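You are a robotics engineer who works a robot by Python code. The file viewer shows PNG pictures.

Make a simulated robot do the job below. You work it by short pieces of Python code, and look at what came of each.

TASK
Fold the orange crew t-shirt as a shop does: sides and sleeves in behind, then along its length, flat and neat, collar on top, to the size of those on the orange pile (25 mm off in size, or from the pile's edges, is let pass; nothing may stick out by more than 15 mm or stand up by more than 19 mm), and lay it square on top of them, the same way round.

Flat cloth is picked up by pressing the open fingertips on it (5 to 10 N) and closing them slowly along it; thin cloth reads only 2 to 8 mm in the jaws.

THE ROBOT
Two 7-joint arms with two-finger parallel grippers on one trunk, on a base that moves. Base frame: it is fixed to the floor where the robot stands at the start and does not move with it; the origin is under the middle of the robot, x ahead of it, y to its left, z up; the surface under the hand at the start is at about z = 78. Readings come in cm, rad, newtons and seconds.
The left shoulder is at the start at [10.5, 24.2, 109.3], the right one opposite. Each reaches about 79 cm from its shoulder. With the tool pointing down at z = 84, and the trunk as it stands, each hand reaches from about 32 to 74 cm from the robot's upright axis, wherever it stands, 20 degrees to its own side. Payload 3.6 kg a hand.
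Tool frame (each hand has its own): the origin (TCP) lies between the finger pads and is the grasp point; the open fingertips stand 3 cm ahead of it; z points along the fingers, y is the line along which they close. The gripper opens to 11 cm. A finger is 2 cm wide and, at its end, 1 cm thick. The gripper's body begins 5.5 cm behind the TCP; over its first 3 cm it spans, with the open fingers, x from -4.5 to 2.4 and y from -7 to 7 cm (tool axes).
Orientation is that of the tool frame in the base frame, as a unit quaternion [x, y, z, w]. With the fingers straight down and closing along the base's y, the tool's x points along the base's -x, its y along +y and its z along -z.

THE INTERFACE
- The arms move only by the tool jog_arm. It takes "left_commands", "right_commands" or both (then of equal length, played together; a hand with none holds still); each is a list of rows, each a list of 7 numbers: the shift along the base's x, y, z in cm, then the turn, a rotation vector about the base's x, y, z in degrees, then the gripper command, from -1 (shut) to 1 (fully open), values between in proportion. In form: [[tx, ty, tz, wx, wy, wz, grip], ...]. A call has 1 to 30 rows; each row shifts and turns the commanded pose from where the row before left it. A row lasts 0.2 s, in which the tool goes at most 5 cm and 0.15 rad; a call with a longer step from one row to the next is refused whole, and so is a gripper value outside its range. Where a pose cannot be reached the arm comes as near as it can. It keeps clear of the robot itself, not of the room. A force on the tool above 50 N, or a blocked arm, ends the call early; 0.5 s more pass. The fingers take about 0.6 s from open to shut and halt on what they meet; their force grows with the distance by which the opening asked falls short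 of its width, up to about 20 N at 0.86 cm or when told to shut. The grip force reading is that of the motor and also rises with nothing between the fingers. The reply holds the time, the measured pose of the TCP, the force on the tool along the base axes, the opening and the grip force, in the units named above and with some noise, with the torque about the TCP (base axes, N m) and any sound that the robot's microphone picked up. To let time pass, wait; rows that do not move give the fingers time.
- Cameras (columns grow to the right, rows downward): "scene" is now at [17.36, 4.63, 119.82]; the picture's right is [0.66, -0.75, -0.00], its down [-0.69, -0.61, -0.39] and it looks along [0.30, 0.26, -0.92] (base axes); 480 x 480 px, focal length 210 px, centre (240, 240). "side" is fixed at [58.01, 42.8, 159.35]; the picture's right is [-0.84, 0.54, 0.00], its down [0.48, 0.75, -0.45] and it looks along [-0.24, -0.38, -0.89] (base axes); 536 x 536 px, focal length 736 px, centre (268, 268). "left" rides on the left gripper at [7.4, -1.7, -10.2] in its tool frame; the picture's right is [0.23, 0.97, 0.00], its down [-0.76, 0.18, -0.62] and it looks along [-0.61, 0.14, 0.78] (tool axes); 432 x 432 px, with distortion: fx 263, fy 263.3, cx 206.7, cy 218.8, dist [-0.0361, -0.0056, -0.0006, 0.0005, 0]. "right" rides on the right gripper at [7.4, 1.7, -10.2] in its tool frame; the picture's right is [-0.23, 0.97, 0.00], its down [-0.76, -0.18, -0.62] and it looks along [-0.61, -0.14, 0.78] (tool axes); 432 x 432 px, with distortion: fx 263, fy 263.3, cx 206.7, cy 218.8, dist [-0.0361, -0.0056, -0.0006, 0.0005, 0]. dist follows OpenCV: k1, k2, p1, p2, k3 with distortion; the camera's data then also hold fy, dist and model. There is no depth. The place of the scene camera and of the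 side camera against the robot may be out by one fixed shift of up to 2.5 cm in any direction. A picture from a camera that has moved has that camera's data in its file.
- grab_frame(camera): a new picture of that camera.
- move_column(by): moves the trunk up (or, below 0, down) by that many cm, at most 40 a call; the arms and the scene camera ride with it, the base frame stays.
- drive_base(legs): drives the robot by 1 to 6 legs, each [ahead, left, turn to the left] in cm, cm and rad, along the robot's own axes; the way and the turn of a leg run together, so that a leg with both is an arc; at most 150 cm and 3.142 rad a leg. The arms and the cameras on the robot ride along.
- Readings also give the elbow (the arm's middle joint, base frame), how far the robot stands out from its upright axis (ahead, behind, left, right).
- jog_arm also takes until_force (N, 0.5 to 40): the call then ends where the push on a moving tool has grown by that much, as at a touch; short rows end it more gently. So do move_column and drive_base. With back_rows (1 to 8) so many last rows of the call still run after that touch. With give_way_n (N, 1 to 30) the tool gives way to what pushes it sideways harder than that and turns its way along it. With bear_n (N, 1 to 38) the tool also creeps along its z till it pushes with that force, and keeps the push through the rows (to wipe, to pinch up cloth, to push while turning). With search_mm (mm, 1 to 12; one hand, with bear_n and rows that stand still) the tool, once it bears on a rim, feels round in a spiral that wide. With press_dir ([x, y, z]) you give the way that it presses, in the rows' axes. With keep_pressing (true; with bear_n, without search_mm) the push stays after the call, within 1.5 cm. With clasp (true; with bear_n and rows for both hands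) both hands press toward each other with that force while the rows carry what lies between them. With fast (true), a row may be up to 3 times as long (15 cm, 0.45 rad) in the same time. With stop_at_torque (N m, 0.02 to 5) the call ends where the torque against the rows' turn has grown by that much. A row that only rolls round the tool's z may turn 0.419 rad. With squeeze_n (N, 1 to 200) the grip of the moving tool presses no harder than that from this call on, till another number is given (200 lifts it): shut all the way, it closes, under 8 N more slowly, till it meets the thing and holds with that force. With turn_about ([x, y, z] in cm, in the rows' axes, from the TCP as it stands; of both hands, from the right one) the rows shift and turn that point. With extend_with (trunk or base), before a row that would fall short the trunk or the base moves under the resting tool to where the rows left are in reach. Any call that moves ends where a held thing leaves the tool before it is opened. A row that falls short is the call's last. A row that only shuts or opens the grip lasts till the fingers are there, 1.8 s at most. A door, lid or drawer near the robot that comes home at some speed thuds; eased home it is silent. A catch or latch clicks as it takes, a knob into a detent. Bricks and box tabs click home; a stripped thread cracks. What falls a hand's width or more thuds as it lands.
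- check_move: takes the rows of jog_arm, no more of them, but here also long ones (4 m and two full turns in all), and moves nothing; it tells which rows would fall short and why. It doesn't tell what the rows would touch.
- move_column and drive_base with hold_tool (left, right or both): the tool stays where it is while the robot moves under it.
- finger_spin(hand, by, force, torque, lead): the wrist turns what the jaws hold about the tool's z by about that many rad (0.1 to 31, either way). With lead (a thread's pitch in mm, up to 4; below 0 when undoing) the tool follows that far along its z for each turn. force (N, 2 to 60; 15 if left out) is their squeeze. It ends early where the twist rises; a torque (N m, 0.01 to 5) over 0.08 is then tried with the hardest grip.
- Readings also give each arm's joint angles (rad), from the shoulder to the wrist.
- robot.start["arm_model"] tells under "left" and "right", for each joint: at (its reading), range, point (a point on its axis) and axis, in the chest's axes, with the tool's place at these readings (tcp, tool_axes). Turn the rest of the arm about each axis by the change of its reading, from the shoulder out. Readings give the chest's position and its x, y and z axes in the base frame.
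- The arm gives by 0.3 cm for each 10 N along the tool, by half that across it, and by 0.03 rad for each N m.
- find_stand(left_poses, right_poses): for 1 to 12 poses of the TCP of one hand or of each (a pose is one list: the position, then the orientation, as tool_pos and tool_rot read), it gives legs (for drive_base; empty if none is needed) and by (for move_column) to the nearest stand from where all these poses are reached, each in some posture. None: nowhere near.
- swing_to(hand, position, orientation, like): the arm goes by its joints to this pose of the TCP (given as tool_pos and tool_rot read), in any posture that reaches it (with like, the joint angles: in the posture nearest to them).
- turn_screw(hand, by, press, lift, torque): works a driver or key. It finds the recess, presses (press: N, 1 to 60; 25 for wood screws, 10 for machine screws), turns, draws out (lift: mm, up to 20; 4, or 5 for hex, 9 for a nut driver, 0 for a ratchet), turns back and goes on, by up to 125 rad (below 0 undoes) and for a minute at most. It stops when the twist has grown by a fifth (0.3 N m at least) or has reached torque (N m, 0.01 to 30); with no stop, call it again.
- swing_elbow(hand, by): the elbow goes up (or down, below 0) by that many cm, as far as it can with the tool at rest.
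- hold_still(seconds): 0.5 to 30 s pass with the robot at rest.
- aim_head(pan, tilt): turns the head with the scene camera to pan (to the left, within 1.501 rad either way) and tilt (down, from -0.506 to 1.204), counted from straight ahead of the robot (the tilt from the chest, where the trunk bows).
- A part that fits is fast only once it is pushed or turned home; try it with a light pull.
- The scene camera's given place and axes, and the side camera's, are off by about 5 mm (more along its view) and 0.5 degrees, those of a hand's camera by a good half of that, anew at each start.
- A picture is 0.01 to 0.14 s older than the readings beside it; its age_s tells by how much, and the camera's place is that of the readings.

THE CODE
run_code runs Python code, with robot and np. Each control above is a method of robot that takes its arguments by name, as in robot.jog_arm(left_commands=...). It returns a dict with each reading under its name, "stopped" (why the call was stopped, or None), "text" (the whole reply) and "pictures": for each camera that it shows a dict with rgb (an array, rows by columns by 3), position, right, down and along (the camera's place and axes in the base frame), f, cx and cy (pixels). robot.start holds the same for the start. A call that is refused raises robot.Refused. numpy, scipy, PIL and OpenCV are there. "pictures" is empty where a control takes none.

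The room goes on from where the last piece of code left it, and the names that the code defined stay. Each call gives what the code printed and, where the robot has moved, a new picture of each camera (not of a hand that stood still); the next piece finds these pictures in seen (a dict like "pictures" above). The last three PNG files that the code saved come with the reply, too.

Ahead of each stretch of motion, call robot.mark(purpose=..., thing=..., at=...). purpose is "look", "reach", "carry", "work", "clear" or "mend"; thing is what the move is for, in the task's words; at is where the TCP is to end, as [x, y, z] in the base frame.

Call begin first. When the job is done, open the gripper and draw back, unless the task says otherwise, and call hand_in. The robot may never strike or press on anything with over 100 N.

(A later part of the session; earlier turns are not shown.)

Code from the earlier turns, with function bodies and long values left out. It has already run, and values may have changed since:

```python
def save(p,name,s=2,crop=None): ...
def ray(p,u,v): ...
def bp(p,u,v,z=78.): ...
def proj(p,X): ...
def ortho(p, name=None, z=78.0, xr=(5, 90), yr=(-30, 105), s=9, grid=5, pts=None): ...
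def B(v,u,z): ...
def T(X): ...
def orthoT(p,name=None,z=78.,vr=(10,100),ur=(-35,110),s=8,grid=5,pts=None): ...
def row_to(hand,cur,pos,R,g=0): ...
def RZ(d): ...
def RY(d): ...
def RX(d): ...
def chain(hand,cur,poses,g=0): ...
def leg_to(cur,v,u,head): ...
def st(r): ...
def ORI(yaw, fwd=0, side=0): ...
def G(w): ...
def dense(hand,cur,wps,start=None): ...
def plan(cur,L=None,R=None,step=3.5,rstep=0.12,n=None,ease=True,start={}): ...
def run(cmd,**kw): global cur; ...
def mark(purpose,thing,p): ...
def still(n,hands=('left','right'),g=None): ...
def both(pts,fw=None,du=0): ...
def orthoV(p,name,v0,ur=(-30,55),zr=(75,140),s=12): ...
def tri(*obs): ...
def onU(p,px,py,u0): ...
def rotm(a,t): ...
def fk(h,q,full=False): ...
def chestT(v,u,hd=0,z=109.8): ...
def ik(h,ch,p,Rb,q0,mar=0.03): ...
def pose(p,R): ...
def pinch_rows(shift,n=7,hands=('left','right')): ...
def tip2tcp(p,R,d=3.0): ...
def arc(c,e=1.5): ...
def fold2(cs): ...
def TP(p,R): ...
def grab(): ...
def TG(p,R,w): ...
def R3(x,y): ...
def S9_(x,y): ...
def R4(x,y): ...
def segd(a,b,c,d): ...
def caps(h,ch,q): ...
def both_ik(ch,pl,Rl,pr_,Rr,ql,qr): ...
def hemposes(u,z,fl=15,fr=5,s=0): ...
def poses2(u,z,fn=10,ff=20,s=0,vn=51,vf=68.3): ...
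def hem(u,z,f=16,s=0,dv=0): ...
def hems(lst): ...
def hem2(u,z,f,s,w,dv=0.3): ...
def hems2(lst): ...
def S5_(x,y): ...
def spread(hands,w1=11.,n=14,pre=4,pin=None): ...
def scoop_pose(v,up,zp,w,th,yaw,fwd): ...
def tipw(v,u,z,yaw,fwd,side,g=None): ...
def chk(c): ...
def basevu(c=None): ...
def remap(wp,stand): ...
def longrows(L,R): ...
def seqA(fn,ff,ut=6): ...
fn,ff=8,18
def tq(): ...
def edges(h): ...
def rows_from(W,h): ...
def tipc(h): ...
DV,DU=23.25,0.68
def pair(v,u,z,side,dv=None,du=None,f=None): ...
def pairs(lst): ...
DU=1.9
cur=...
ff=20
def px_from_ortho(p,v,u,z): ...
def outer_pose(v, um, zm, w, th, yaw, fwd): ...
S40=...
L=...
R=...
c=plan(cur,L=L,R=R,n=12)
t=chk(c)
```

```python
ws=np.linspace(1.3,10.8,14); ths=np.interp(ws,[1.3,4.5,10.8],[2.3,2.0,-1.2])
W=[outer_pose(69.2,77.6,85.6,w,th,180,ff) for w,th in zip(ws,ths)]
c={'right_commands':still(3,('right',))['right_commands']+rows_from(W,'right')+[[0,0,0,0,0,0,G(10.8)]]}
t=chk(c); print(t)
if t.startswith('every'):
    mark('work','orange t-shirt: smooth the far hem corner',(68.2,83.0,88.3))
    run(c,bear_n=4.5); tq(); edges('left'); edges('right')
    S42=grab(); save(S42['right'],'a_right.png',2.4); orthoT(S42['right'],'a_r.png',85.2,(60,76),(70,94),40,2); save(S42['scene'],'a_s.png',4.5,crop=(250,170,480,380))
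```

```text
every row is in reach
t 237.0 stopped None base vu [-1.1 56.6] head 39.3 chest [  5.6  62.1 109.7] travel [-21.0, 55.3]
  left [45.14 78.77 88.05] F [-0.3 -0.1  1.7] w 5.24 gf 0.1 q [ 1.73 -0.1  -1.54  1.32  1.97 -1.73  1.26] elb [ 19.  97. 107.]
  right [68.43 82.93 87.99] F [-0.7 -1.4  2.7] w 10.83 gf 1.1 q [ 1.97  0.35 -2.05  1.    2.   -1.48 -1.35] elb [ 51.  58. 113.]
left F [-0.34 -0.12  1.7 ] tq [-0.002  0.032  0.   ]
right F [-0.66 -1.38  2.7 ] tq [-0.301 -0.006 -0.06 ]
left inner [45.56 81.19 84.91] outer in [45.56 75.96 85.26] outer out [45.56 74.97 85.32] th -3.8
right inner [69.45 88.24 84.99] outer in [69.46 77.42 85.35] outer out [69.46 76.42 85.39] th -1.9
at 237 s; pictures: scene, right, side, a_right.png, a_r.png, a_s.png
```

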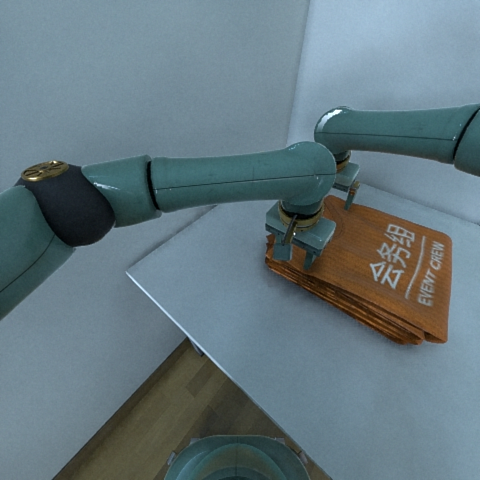

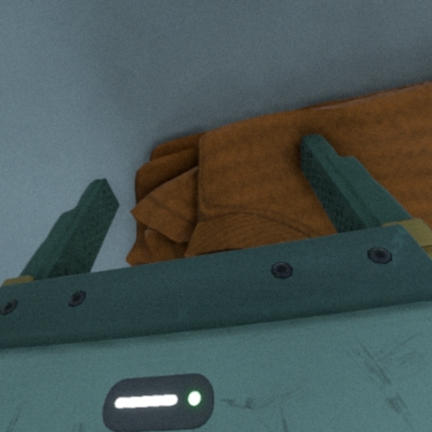

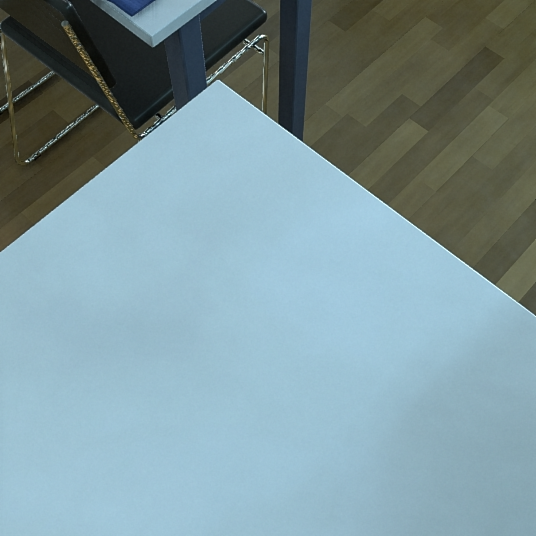

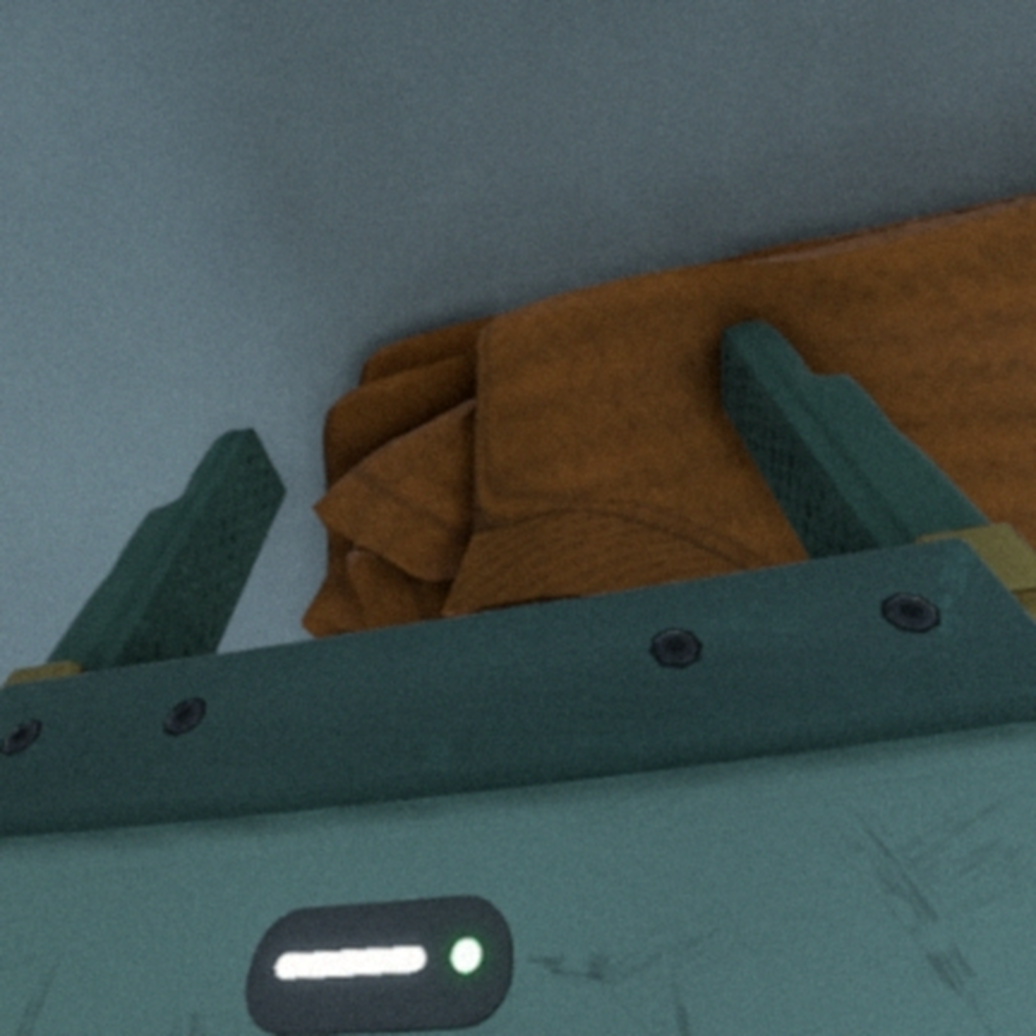

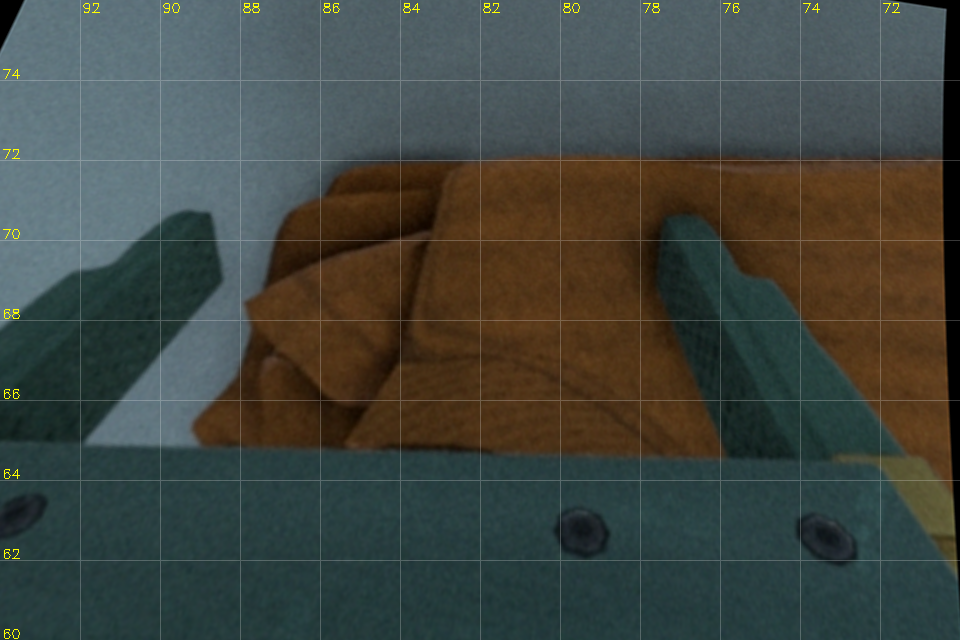

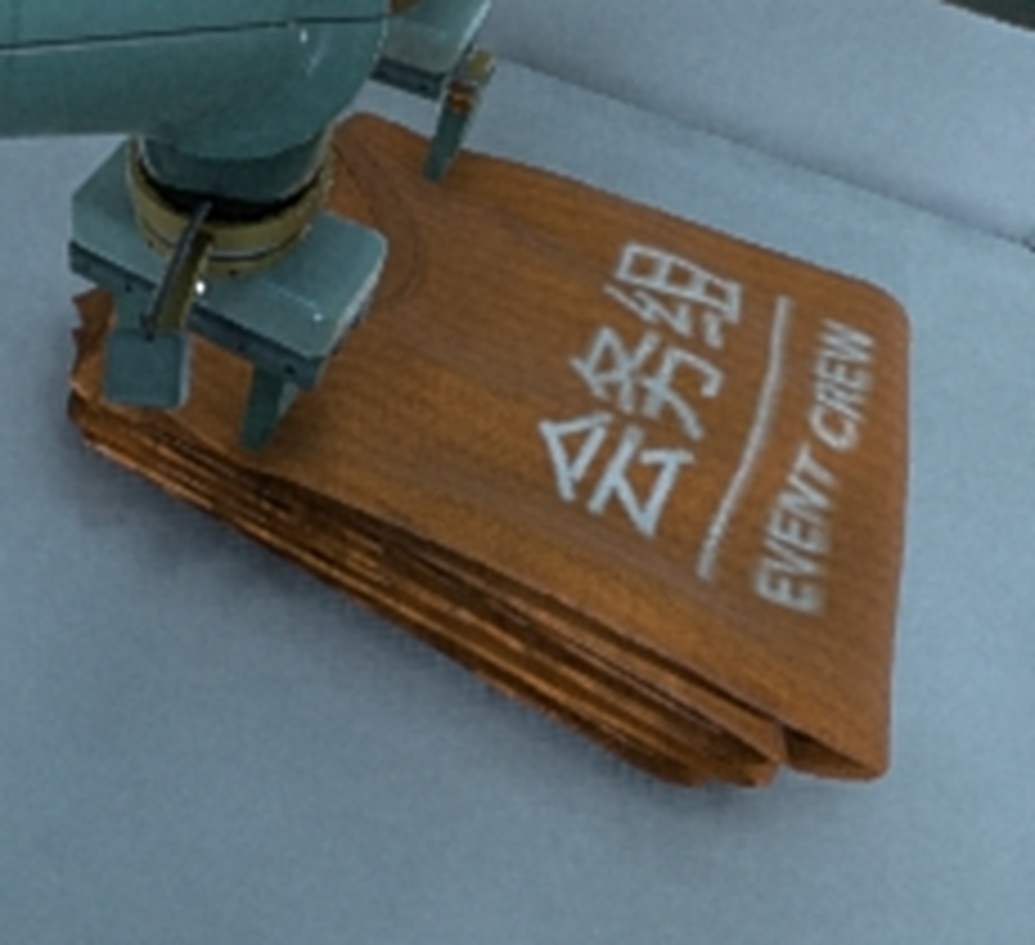

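```python
mark('reach','orange t-shirt: shoulders of the top half',(69.0,81.9,88.2))
R=[outer_pose(69.6,77.8,86.8,10.4,4,180,ff),outer_pose(69.9,79.0,87.6,5.6,2,180,ff),outer_pose(70.0,79.3,86.7,5.1,-1.5,180,ff),outer_pose(70.0,79.3,85.7,5.1,-2.4,180,ff)]
L=[outer_pose(45.55,75.96,85.3,5.2,th,0,fn) for th in (-3.6,-3.2,-2.8,-2.4)]
c=plan(cur,L=L,R=R,n=11); t=chk(c); print(t)
if t.startswith('every'):
    run(c); tq()
    run(still(5),bear_n=4); tq(); edges('left'); edges('right')
    S43=grab(); save(S43['left'],'a_left.png',2.4); save(S43['right'],'a_right.png',2.4)
```

```text
every row is in reach
t 240.2 stopped None base vu [-1.1 56.6] head 39.3 chest [  5.6  62.1 109.7] travel [-21.0, 55.3]
  left [45.17 78.71 88.11] F [-0.6 -0.   1.2] w 5.24 gf 0.3 q [ 1.74 -0.11 -1.55  1.32  1.96 -1.74  1.28] elb [ 19.  97. 107.]
  right [69.   82.05 88.33] F [0.2 0.3 0.6] w 5.05 gf 0.6 q [ 1.97  0.37 -2.04  1.02  1.99 -1.49 -1.36] elb [ 51.  57. 113.]
left F [-0.63 -0.05  1.2 ] tq [-0.034 -0.012 -0.01 ]
right F [0.17 0.27 0.6 ] tq [-0.133  0.003 -0.03 ]
t 241.4 stopped None base vu [-1.1 56.6] head 39.3 chest [  5.6  62.1 109.7] travel [-21.0, 55.3]
  left [45.18 78.71 87.96] F [-0.8 -0.1  3.1] w 5.24 gf 0.2 q [ 1.74 -0.11 -1.55  1.32  1.96 -1.74  1.27] elb [ 19.  97. 107.]
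  right [69.03 82.05 88.14] F [-0.5 -0.4  3.6] w 5.05 gf 1.1 q [ 1.96  0.37 -2.04  1.01  1.99 -1.49 -1.36] elb [ 51.  57. 112.]
left F [-0.75 -0.12  3.1 ] tq [-0.073  0.039 -0.01 ]
right F [-0.51 -0.39  3.6 ] tq [-0.145  0.037 -0.02 ]
left inner [45.6  81.19 84.87] outer in [45.59 75.96 85.11] outer out [45.59 74.96 85.16] th -2.6
right inner [70.05 84.47 85.22] outer in [70.05 79.42 85.42] outer out [70.05 78.42 85.46] th -2.3
at 241 s; pictures: scene, right, side, a_left.png, a_right.png
```

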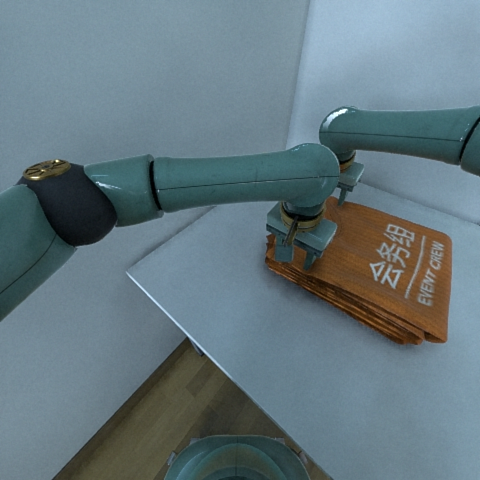

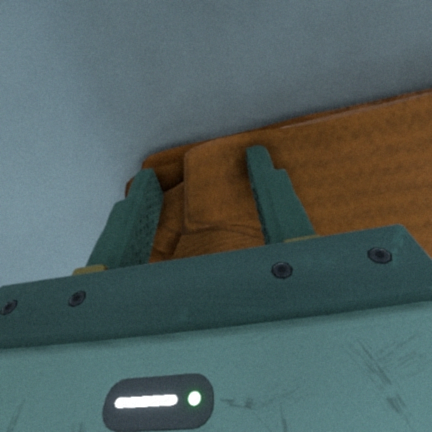

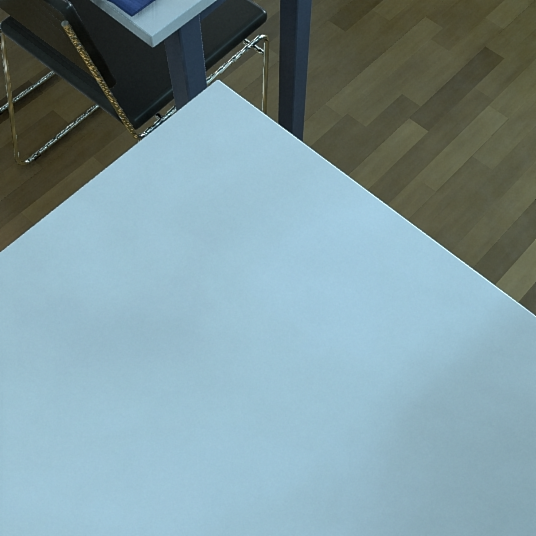

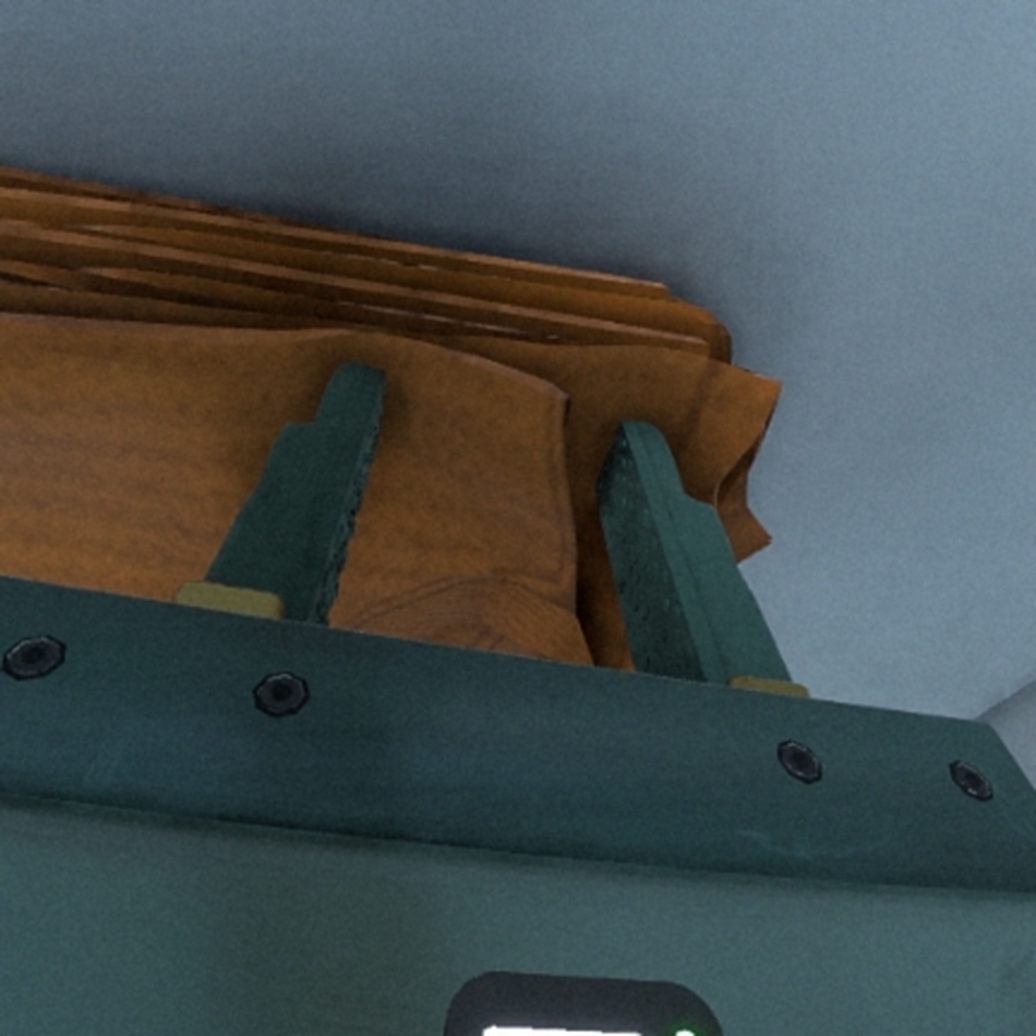

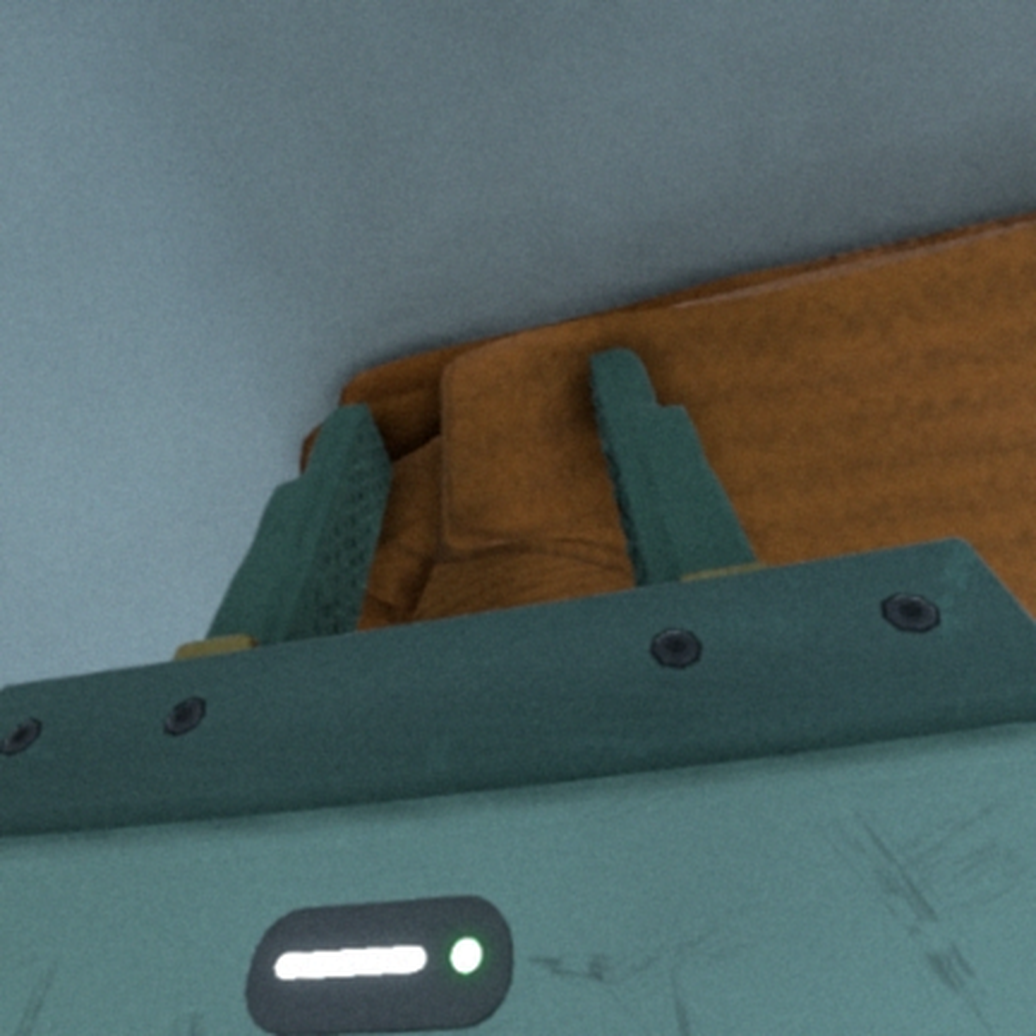

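```python
c={}
for h,v,um,w0,th0,yaw,f in (('left',45.6,75.96,5.2,-2.5,0,fn),('right',70.05,79.4,5.1,-2.3,180,ff)):
    ws=np.r_[w0,w0,np.linspace(w0,1.2,10)[1:]]; ths=np.r_[th0,-0.8,-np.degrees(np.arcsin(0.1/(ws[2:]+1)))]
    W=[outer_pose(v,um,85.2,w,th,yaw,f) for w,th in zip(ws,ths)]
    c[h+'_commands']=rows_from(W,h)+[[0,0,0,0,0,0,G(0.5)],[0,0,0,0,0,0,-1],[0,0,0,0,0,0,-1]]
t=chk(c); print(t)
if t.startswith('every'):
    mark('reach','orange t-shirt: shoulders of the top half',(45.2,76.7,88))
    run(c,bear_n=3.5,squeeze_n=9); tq(); edges('left'); edges('right')
    S44=grab(); save(S44['left'],'a_left.png',2.4); save(S44['right'],'a_right.png',2.4)
```

```text
every row is in reach
t 245.4 stopped None base vu [-1.1 56.6] head 39.3 chest [  5.6  62.1 109.7] travel [-21.0, 55.3]
  left [45.13 76.63 88.14] F [-1.2 -0.2  3.4] w 0.65 gf 8.6 q [ 1.74 -0.14 -1.56  1.33  1.95 -1.73  1.31] elb [ 20.  96. 107.]
  right [69.01 80.14 88.26] F [0.  1.2 3.5] w 0.57 gf 10.5 q [ 1.99  0.45 -2.04  1.13  1.96 -1.48 -1.33] elb [ 52.  55. 113.]
left F [-1.19 -0.21  3.4 ] tq [-0.019  0.005  0.   ]
right F [0.   1.24 3.5 ] tq [-0.056 -0.058 -0.01 ]
left inner [45.57 76.82 85.16] outer in [45.57 76.17 85.19] outer out [45.57 75.17 85.24] th -2.7
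right inner [70.04 80.33 85.44] outer in [70.05 79.76 85.46] outer out [70.05 78.76 85.49] th -2.0
at 246 s; pictures: scene, right, left, side, a_left.png, a_right.png
```

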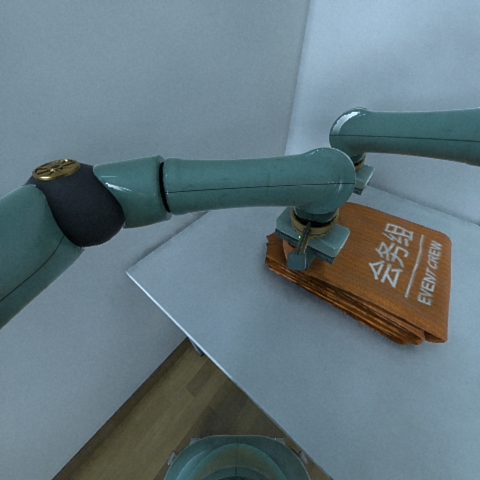

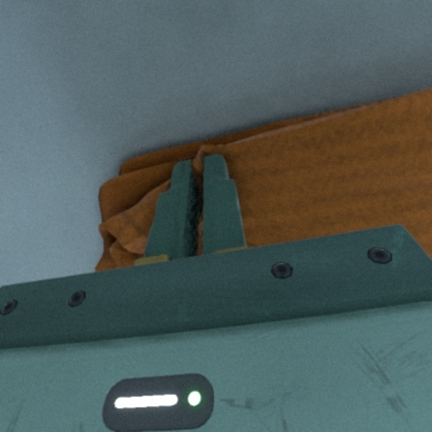

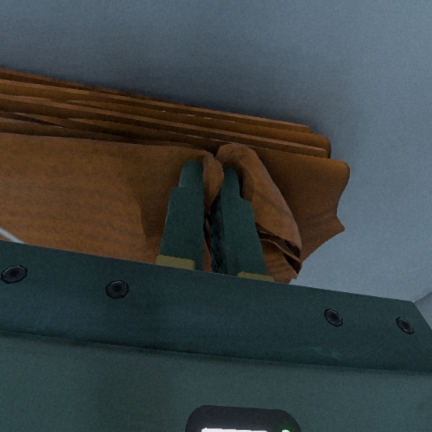

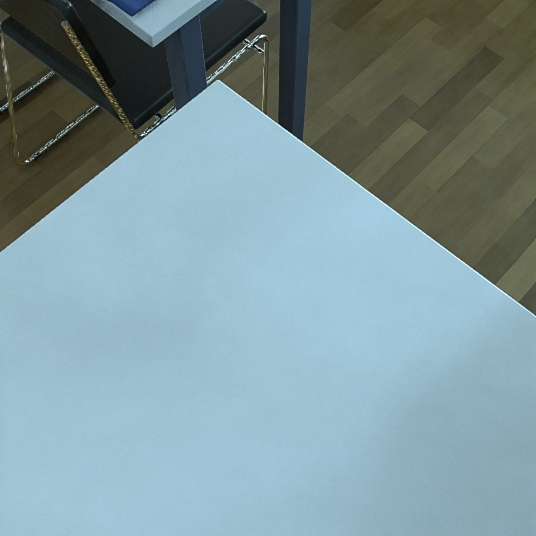

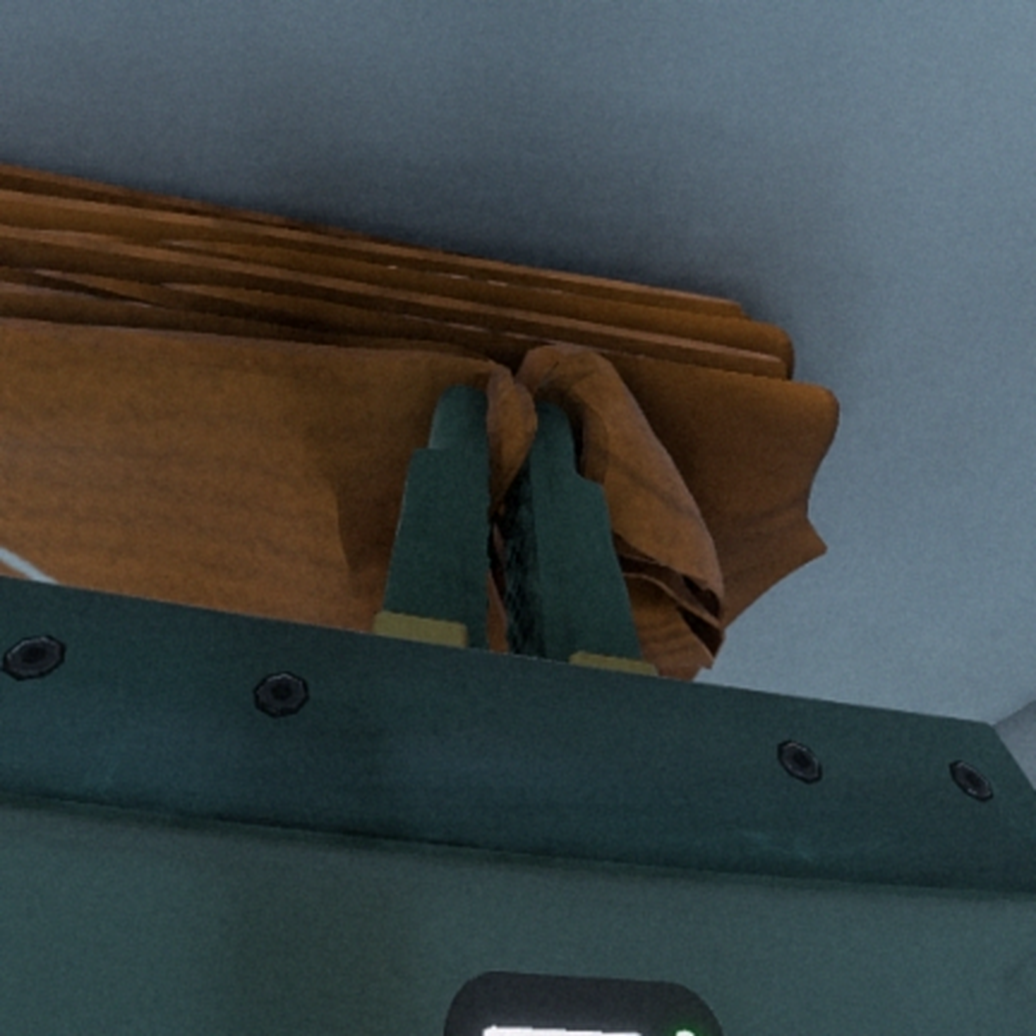

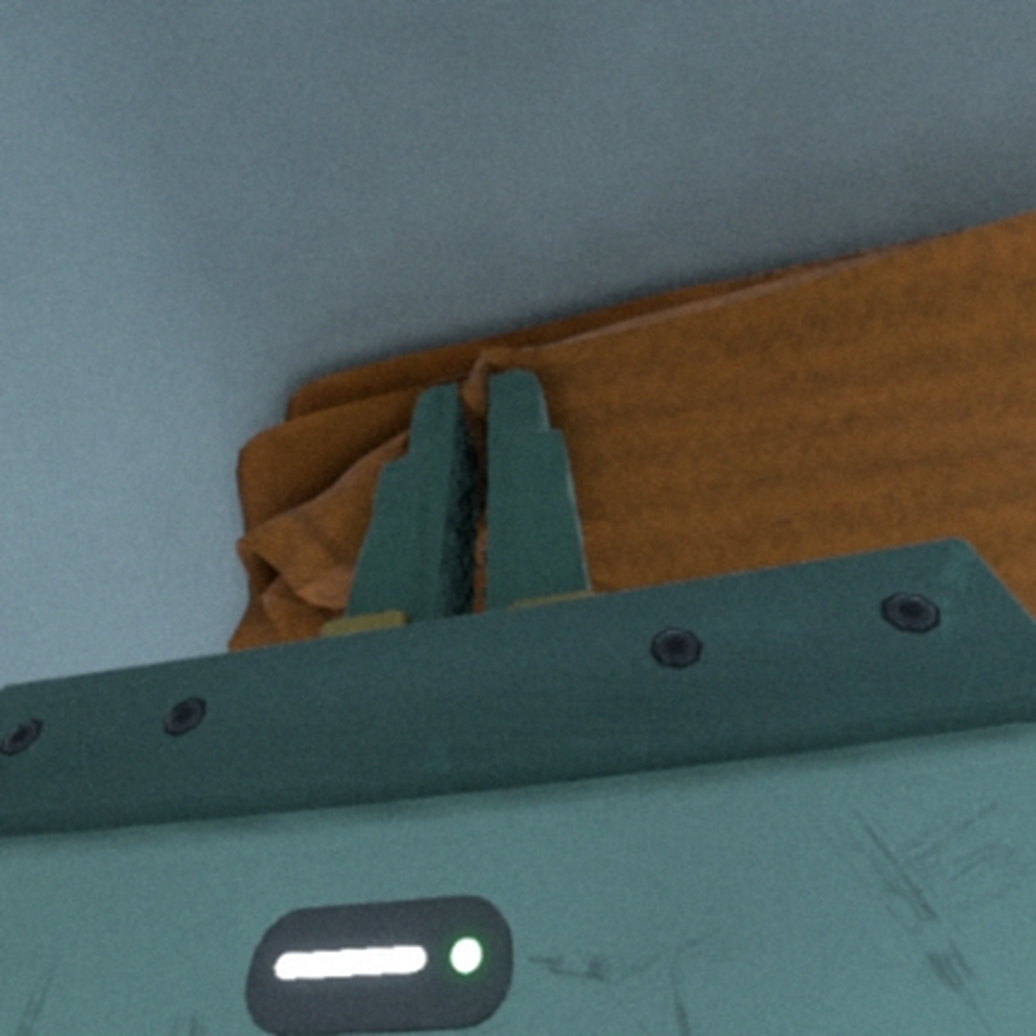

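```python
DV,DU=24.5,3.45
c=plan(cur,**pairs([(45.55,76.7,89.0,-4)]),n=5); t=chk(c); print(t)
if t.startswith('every'):
    mark('work','orange t-shirt: draw the top half up to the pile\'s collar',(45.1,76.9,92))
    run(c); tq()
    S45=grab(); save(S45['left'],'a_left.png',2.4); save(S45['right'],'a_right.png',2.4); save(S45['scene'],'a_s.png',4.5,crop=(250,170,480,380))
```

```text
every row is in reach
t 247.2 stopped None base vu [-1.1 56.6] head 39.3 chest [  5.7  62.1 109.6] travel [-21.0, 55.3]
  left [45.21 76.95 91.74] F [ 0.3 -0.2 -0.4] w 0.61 gf 7.9 q [ 1.81 -0.14 -1.52  1.31  2.06 -1.79  1.32] elb [ 20.  96. 109.]
  right [69.11 80.28 91.67] F [-0.3  0.1 -0.1] w 0.49 gf 8.8 q [ 2.04  0.42 -2.02  1.08  2.05 -1.6  -1.34] elb [ 52.  55. 114.]
left F [ 0.27 -0.17 -0.4 ] tq [-0.005 -0.019 -0.01 ]
right F [-0.29  0.07 -0.1 ] tq [-0.061  0.005 -0.02 ]
at 248 s; pictures: scene, right, left, side, a_left.png, a_right.png, a_s.png
```

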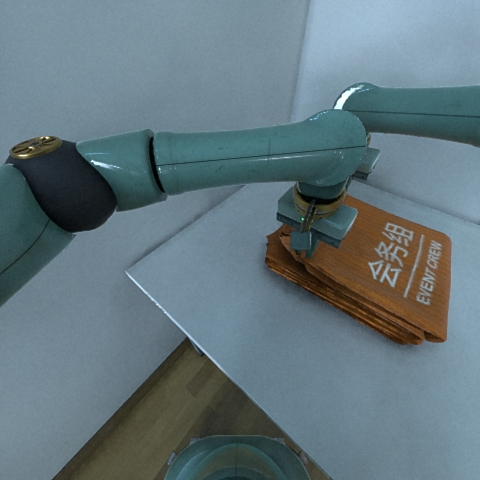

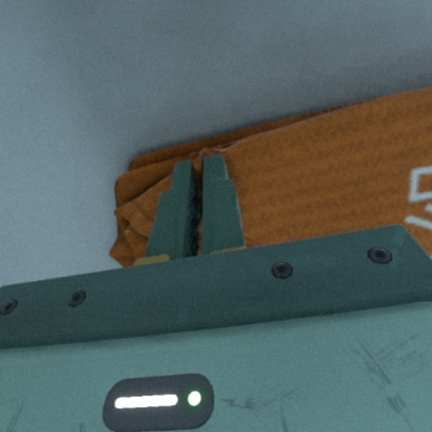

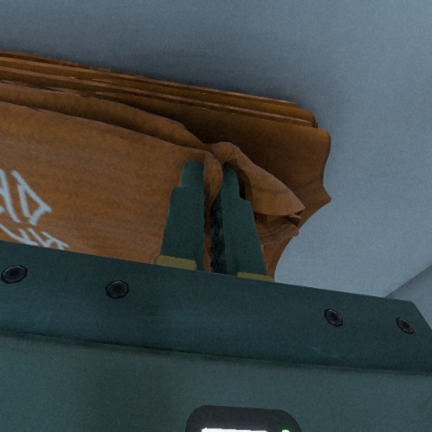

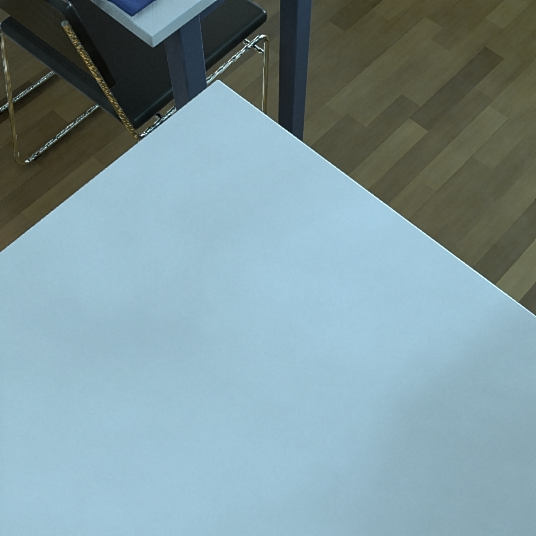

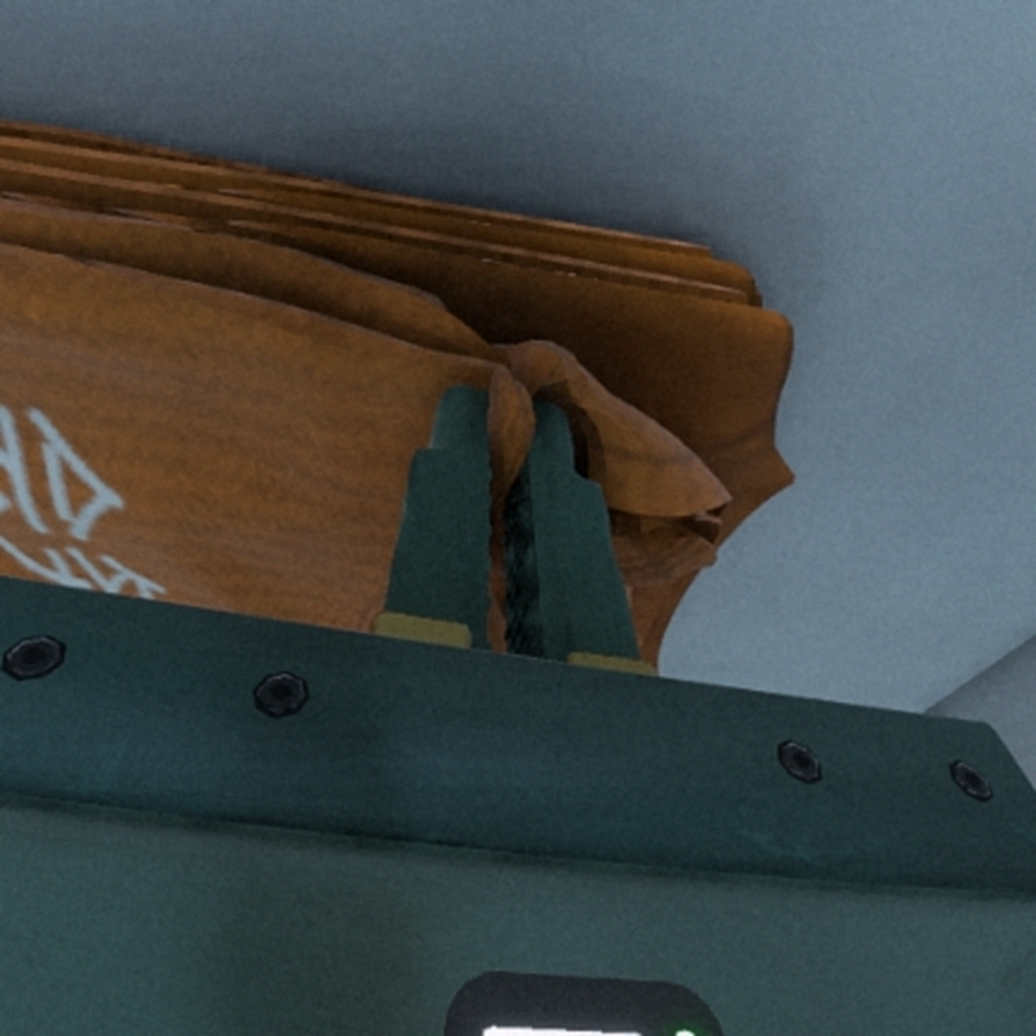

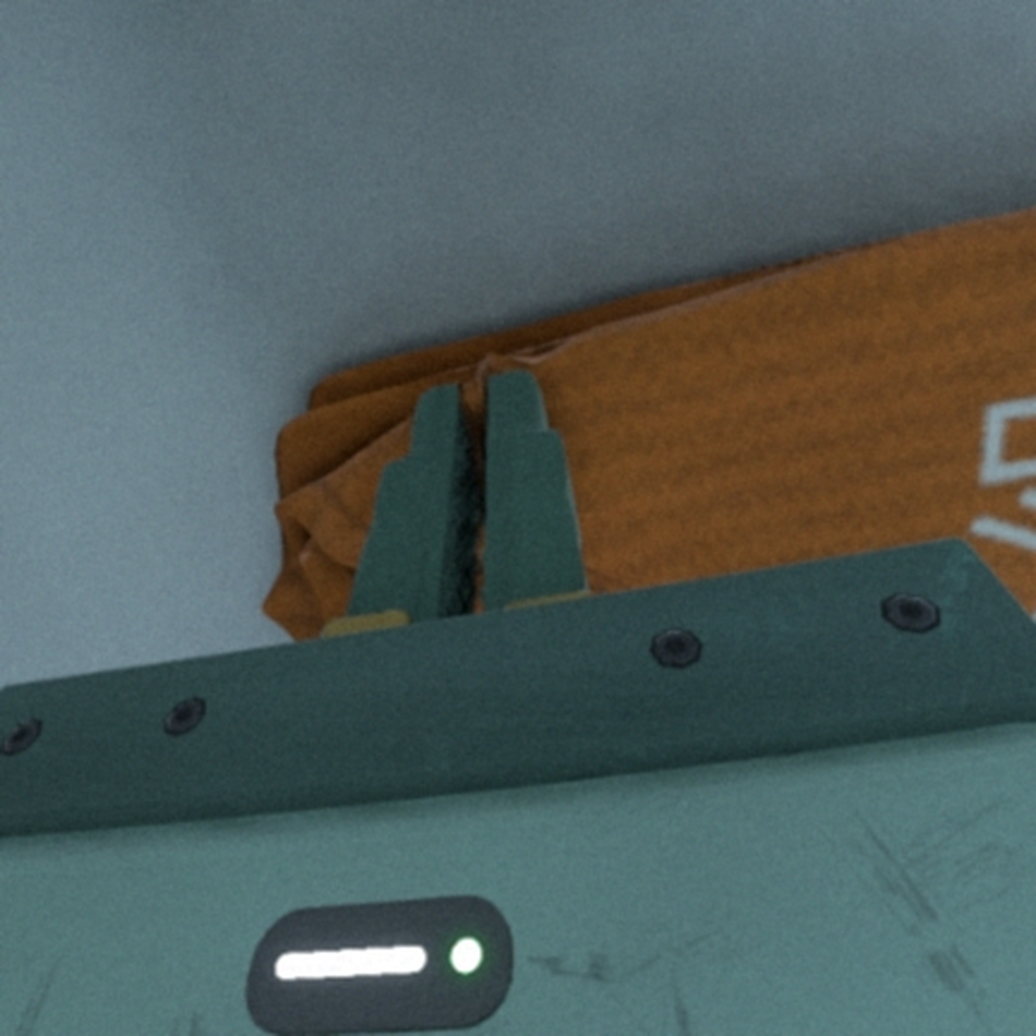

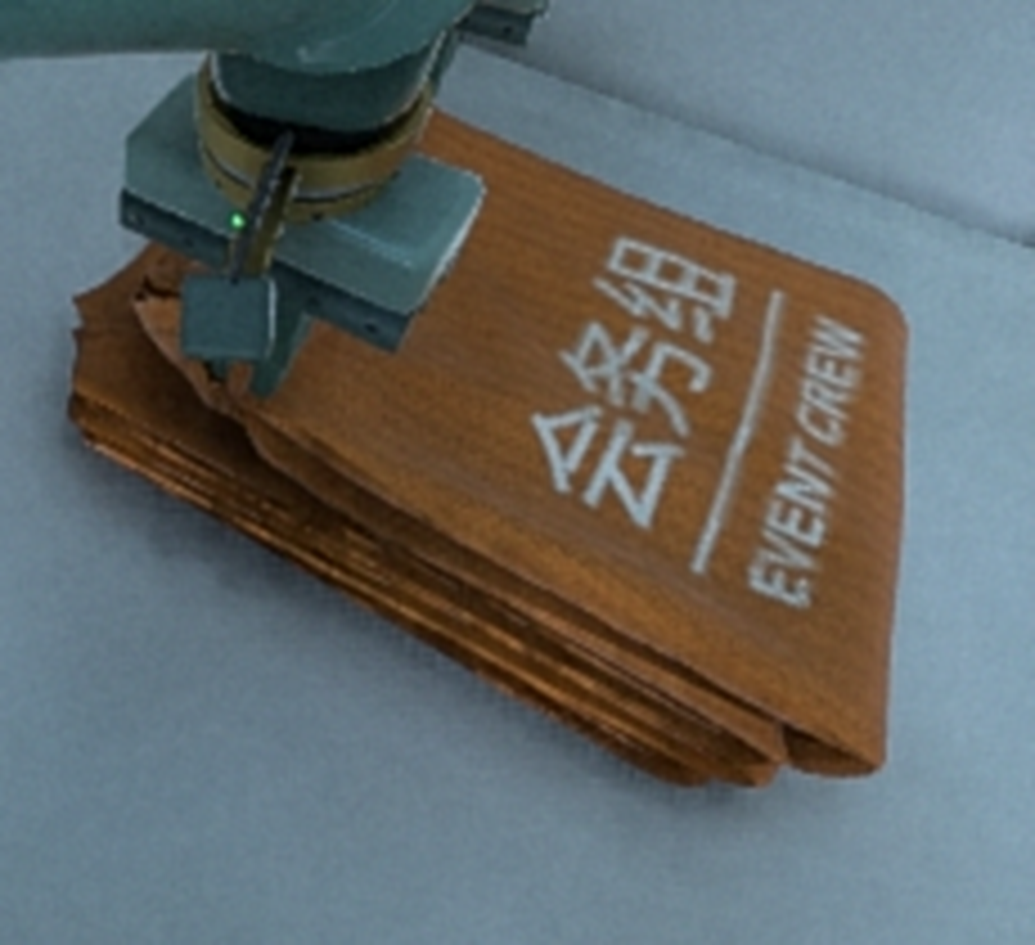

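```python
DV,DU=24.5,3.3
c=plan(cur,**pairs([(45.4,79.0,88.2,-6)]),n=6); t=chk(c); print(t)
if t.startswith('every'):
    mark('work','orange t-shirt: draw the top half up to the pile\'s collar',(45.0,79.3,91.2))
    run(c); tq()
    S46=grab(); save(S46['left'],'a_left.png',2.4); save(S46['right'],'a_right.png',2.4)
    a=np.hstack([S45['scene']['rgb'][270:360,380:465],S46['scene']['rgb'][270:360,380:465]]); save(a,'a_s.png',7)
```

```text
every row is in reach
t 249.4 stopped None base vu [-1.1 56.6] head 39.3 chest [  5.7  62.1 109.7] travel [-21.0, 55.3]
  left [45.03 79.3  91.18] F [ 0.3 -0.6 -0.5] w 0.61 gf 7.4 q [ 1.77 -0.06 -1.49  1.34  2.05 -1.76  1.26] elb [ 19.  98. 108.]
  right [68.9  82.58 91.06] F [-0.5  0.6  0.1] w 0.49 gf 9.4 q [ 1.99  0.31 -2.01  0.93  2.06 -1.64 -1.36] elb [ 50.  59. 113.]
left F [ 0.27 -0.58 -0.5 ] tq [ 0.007 -0.012  0.01 ]
right F [-0.46  0.63  0.1 ] tq [-0.138 -0.017 -0.04 ]
at 250 s; pictures: scene, right, left, side, a_left.png, a_right.png, a_s.png
```

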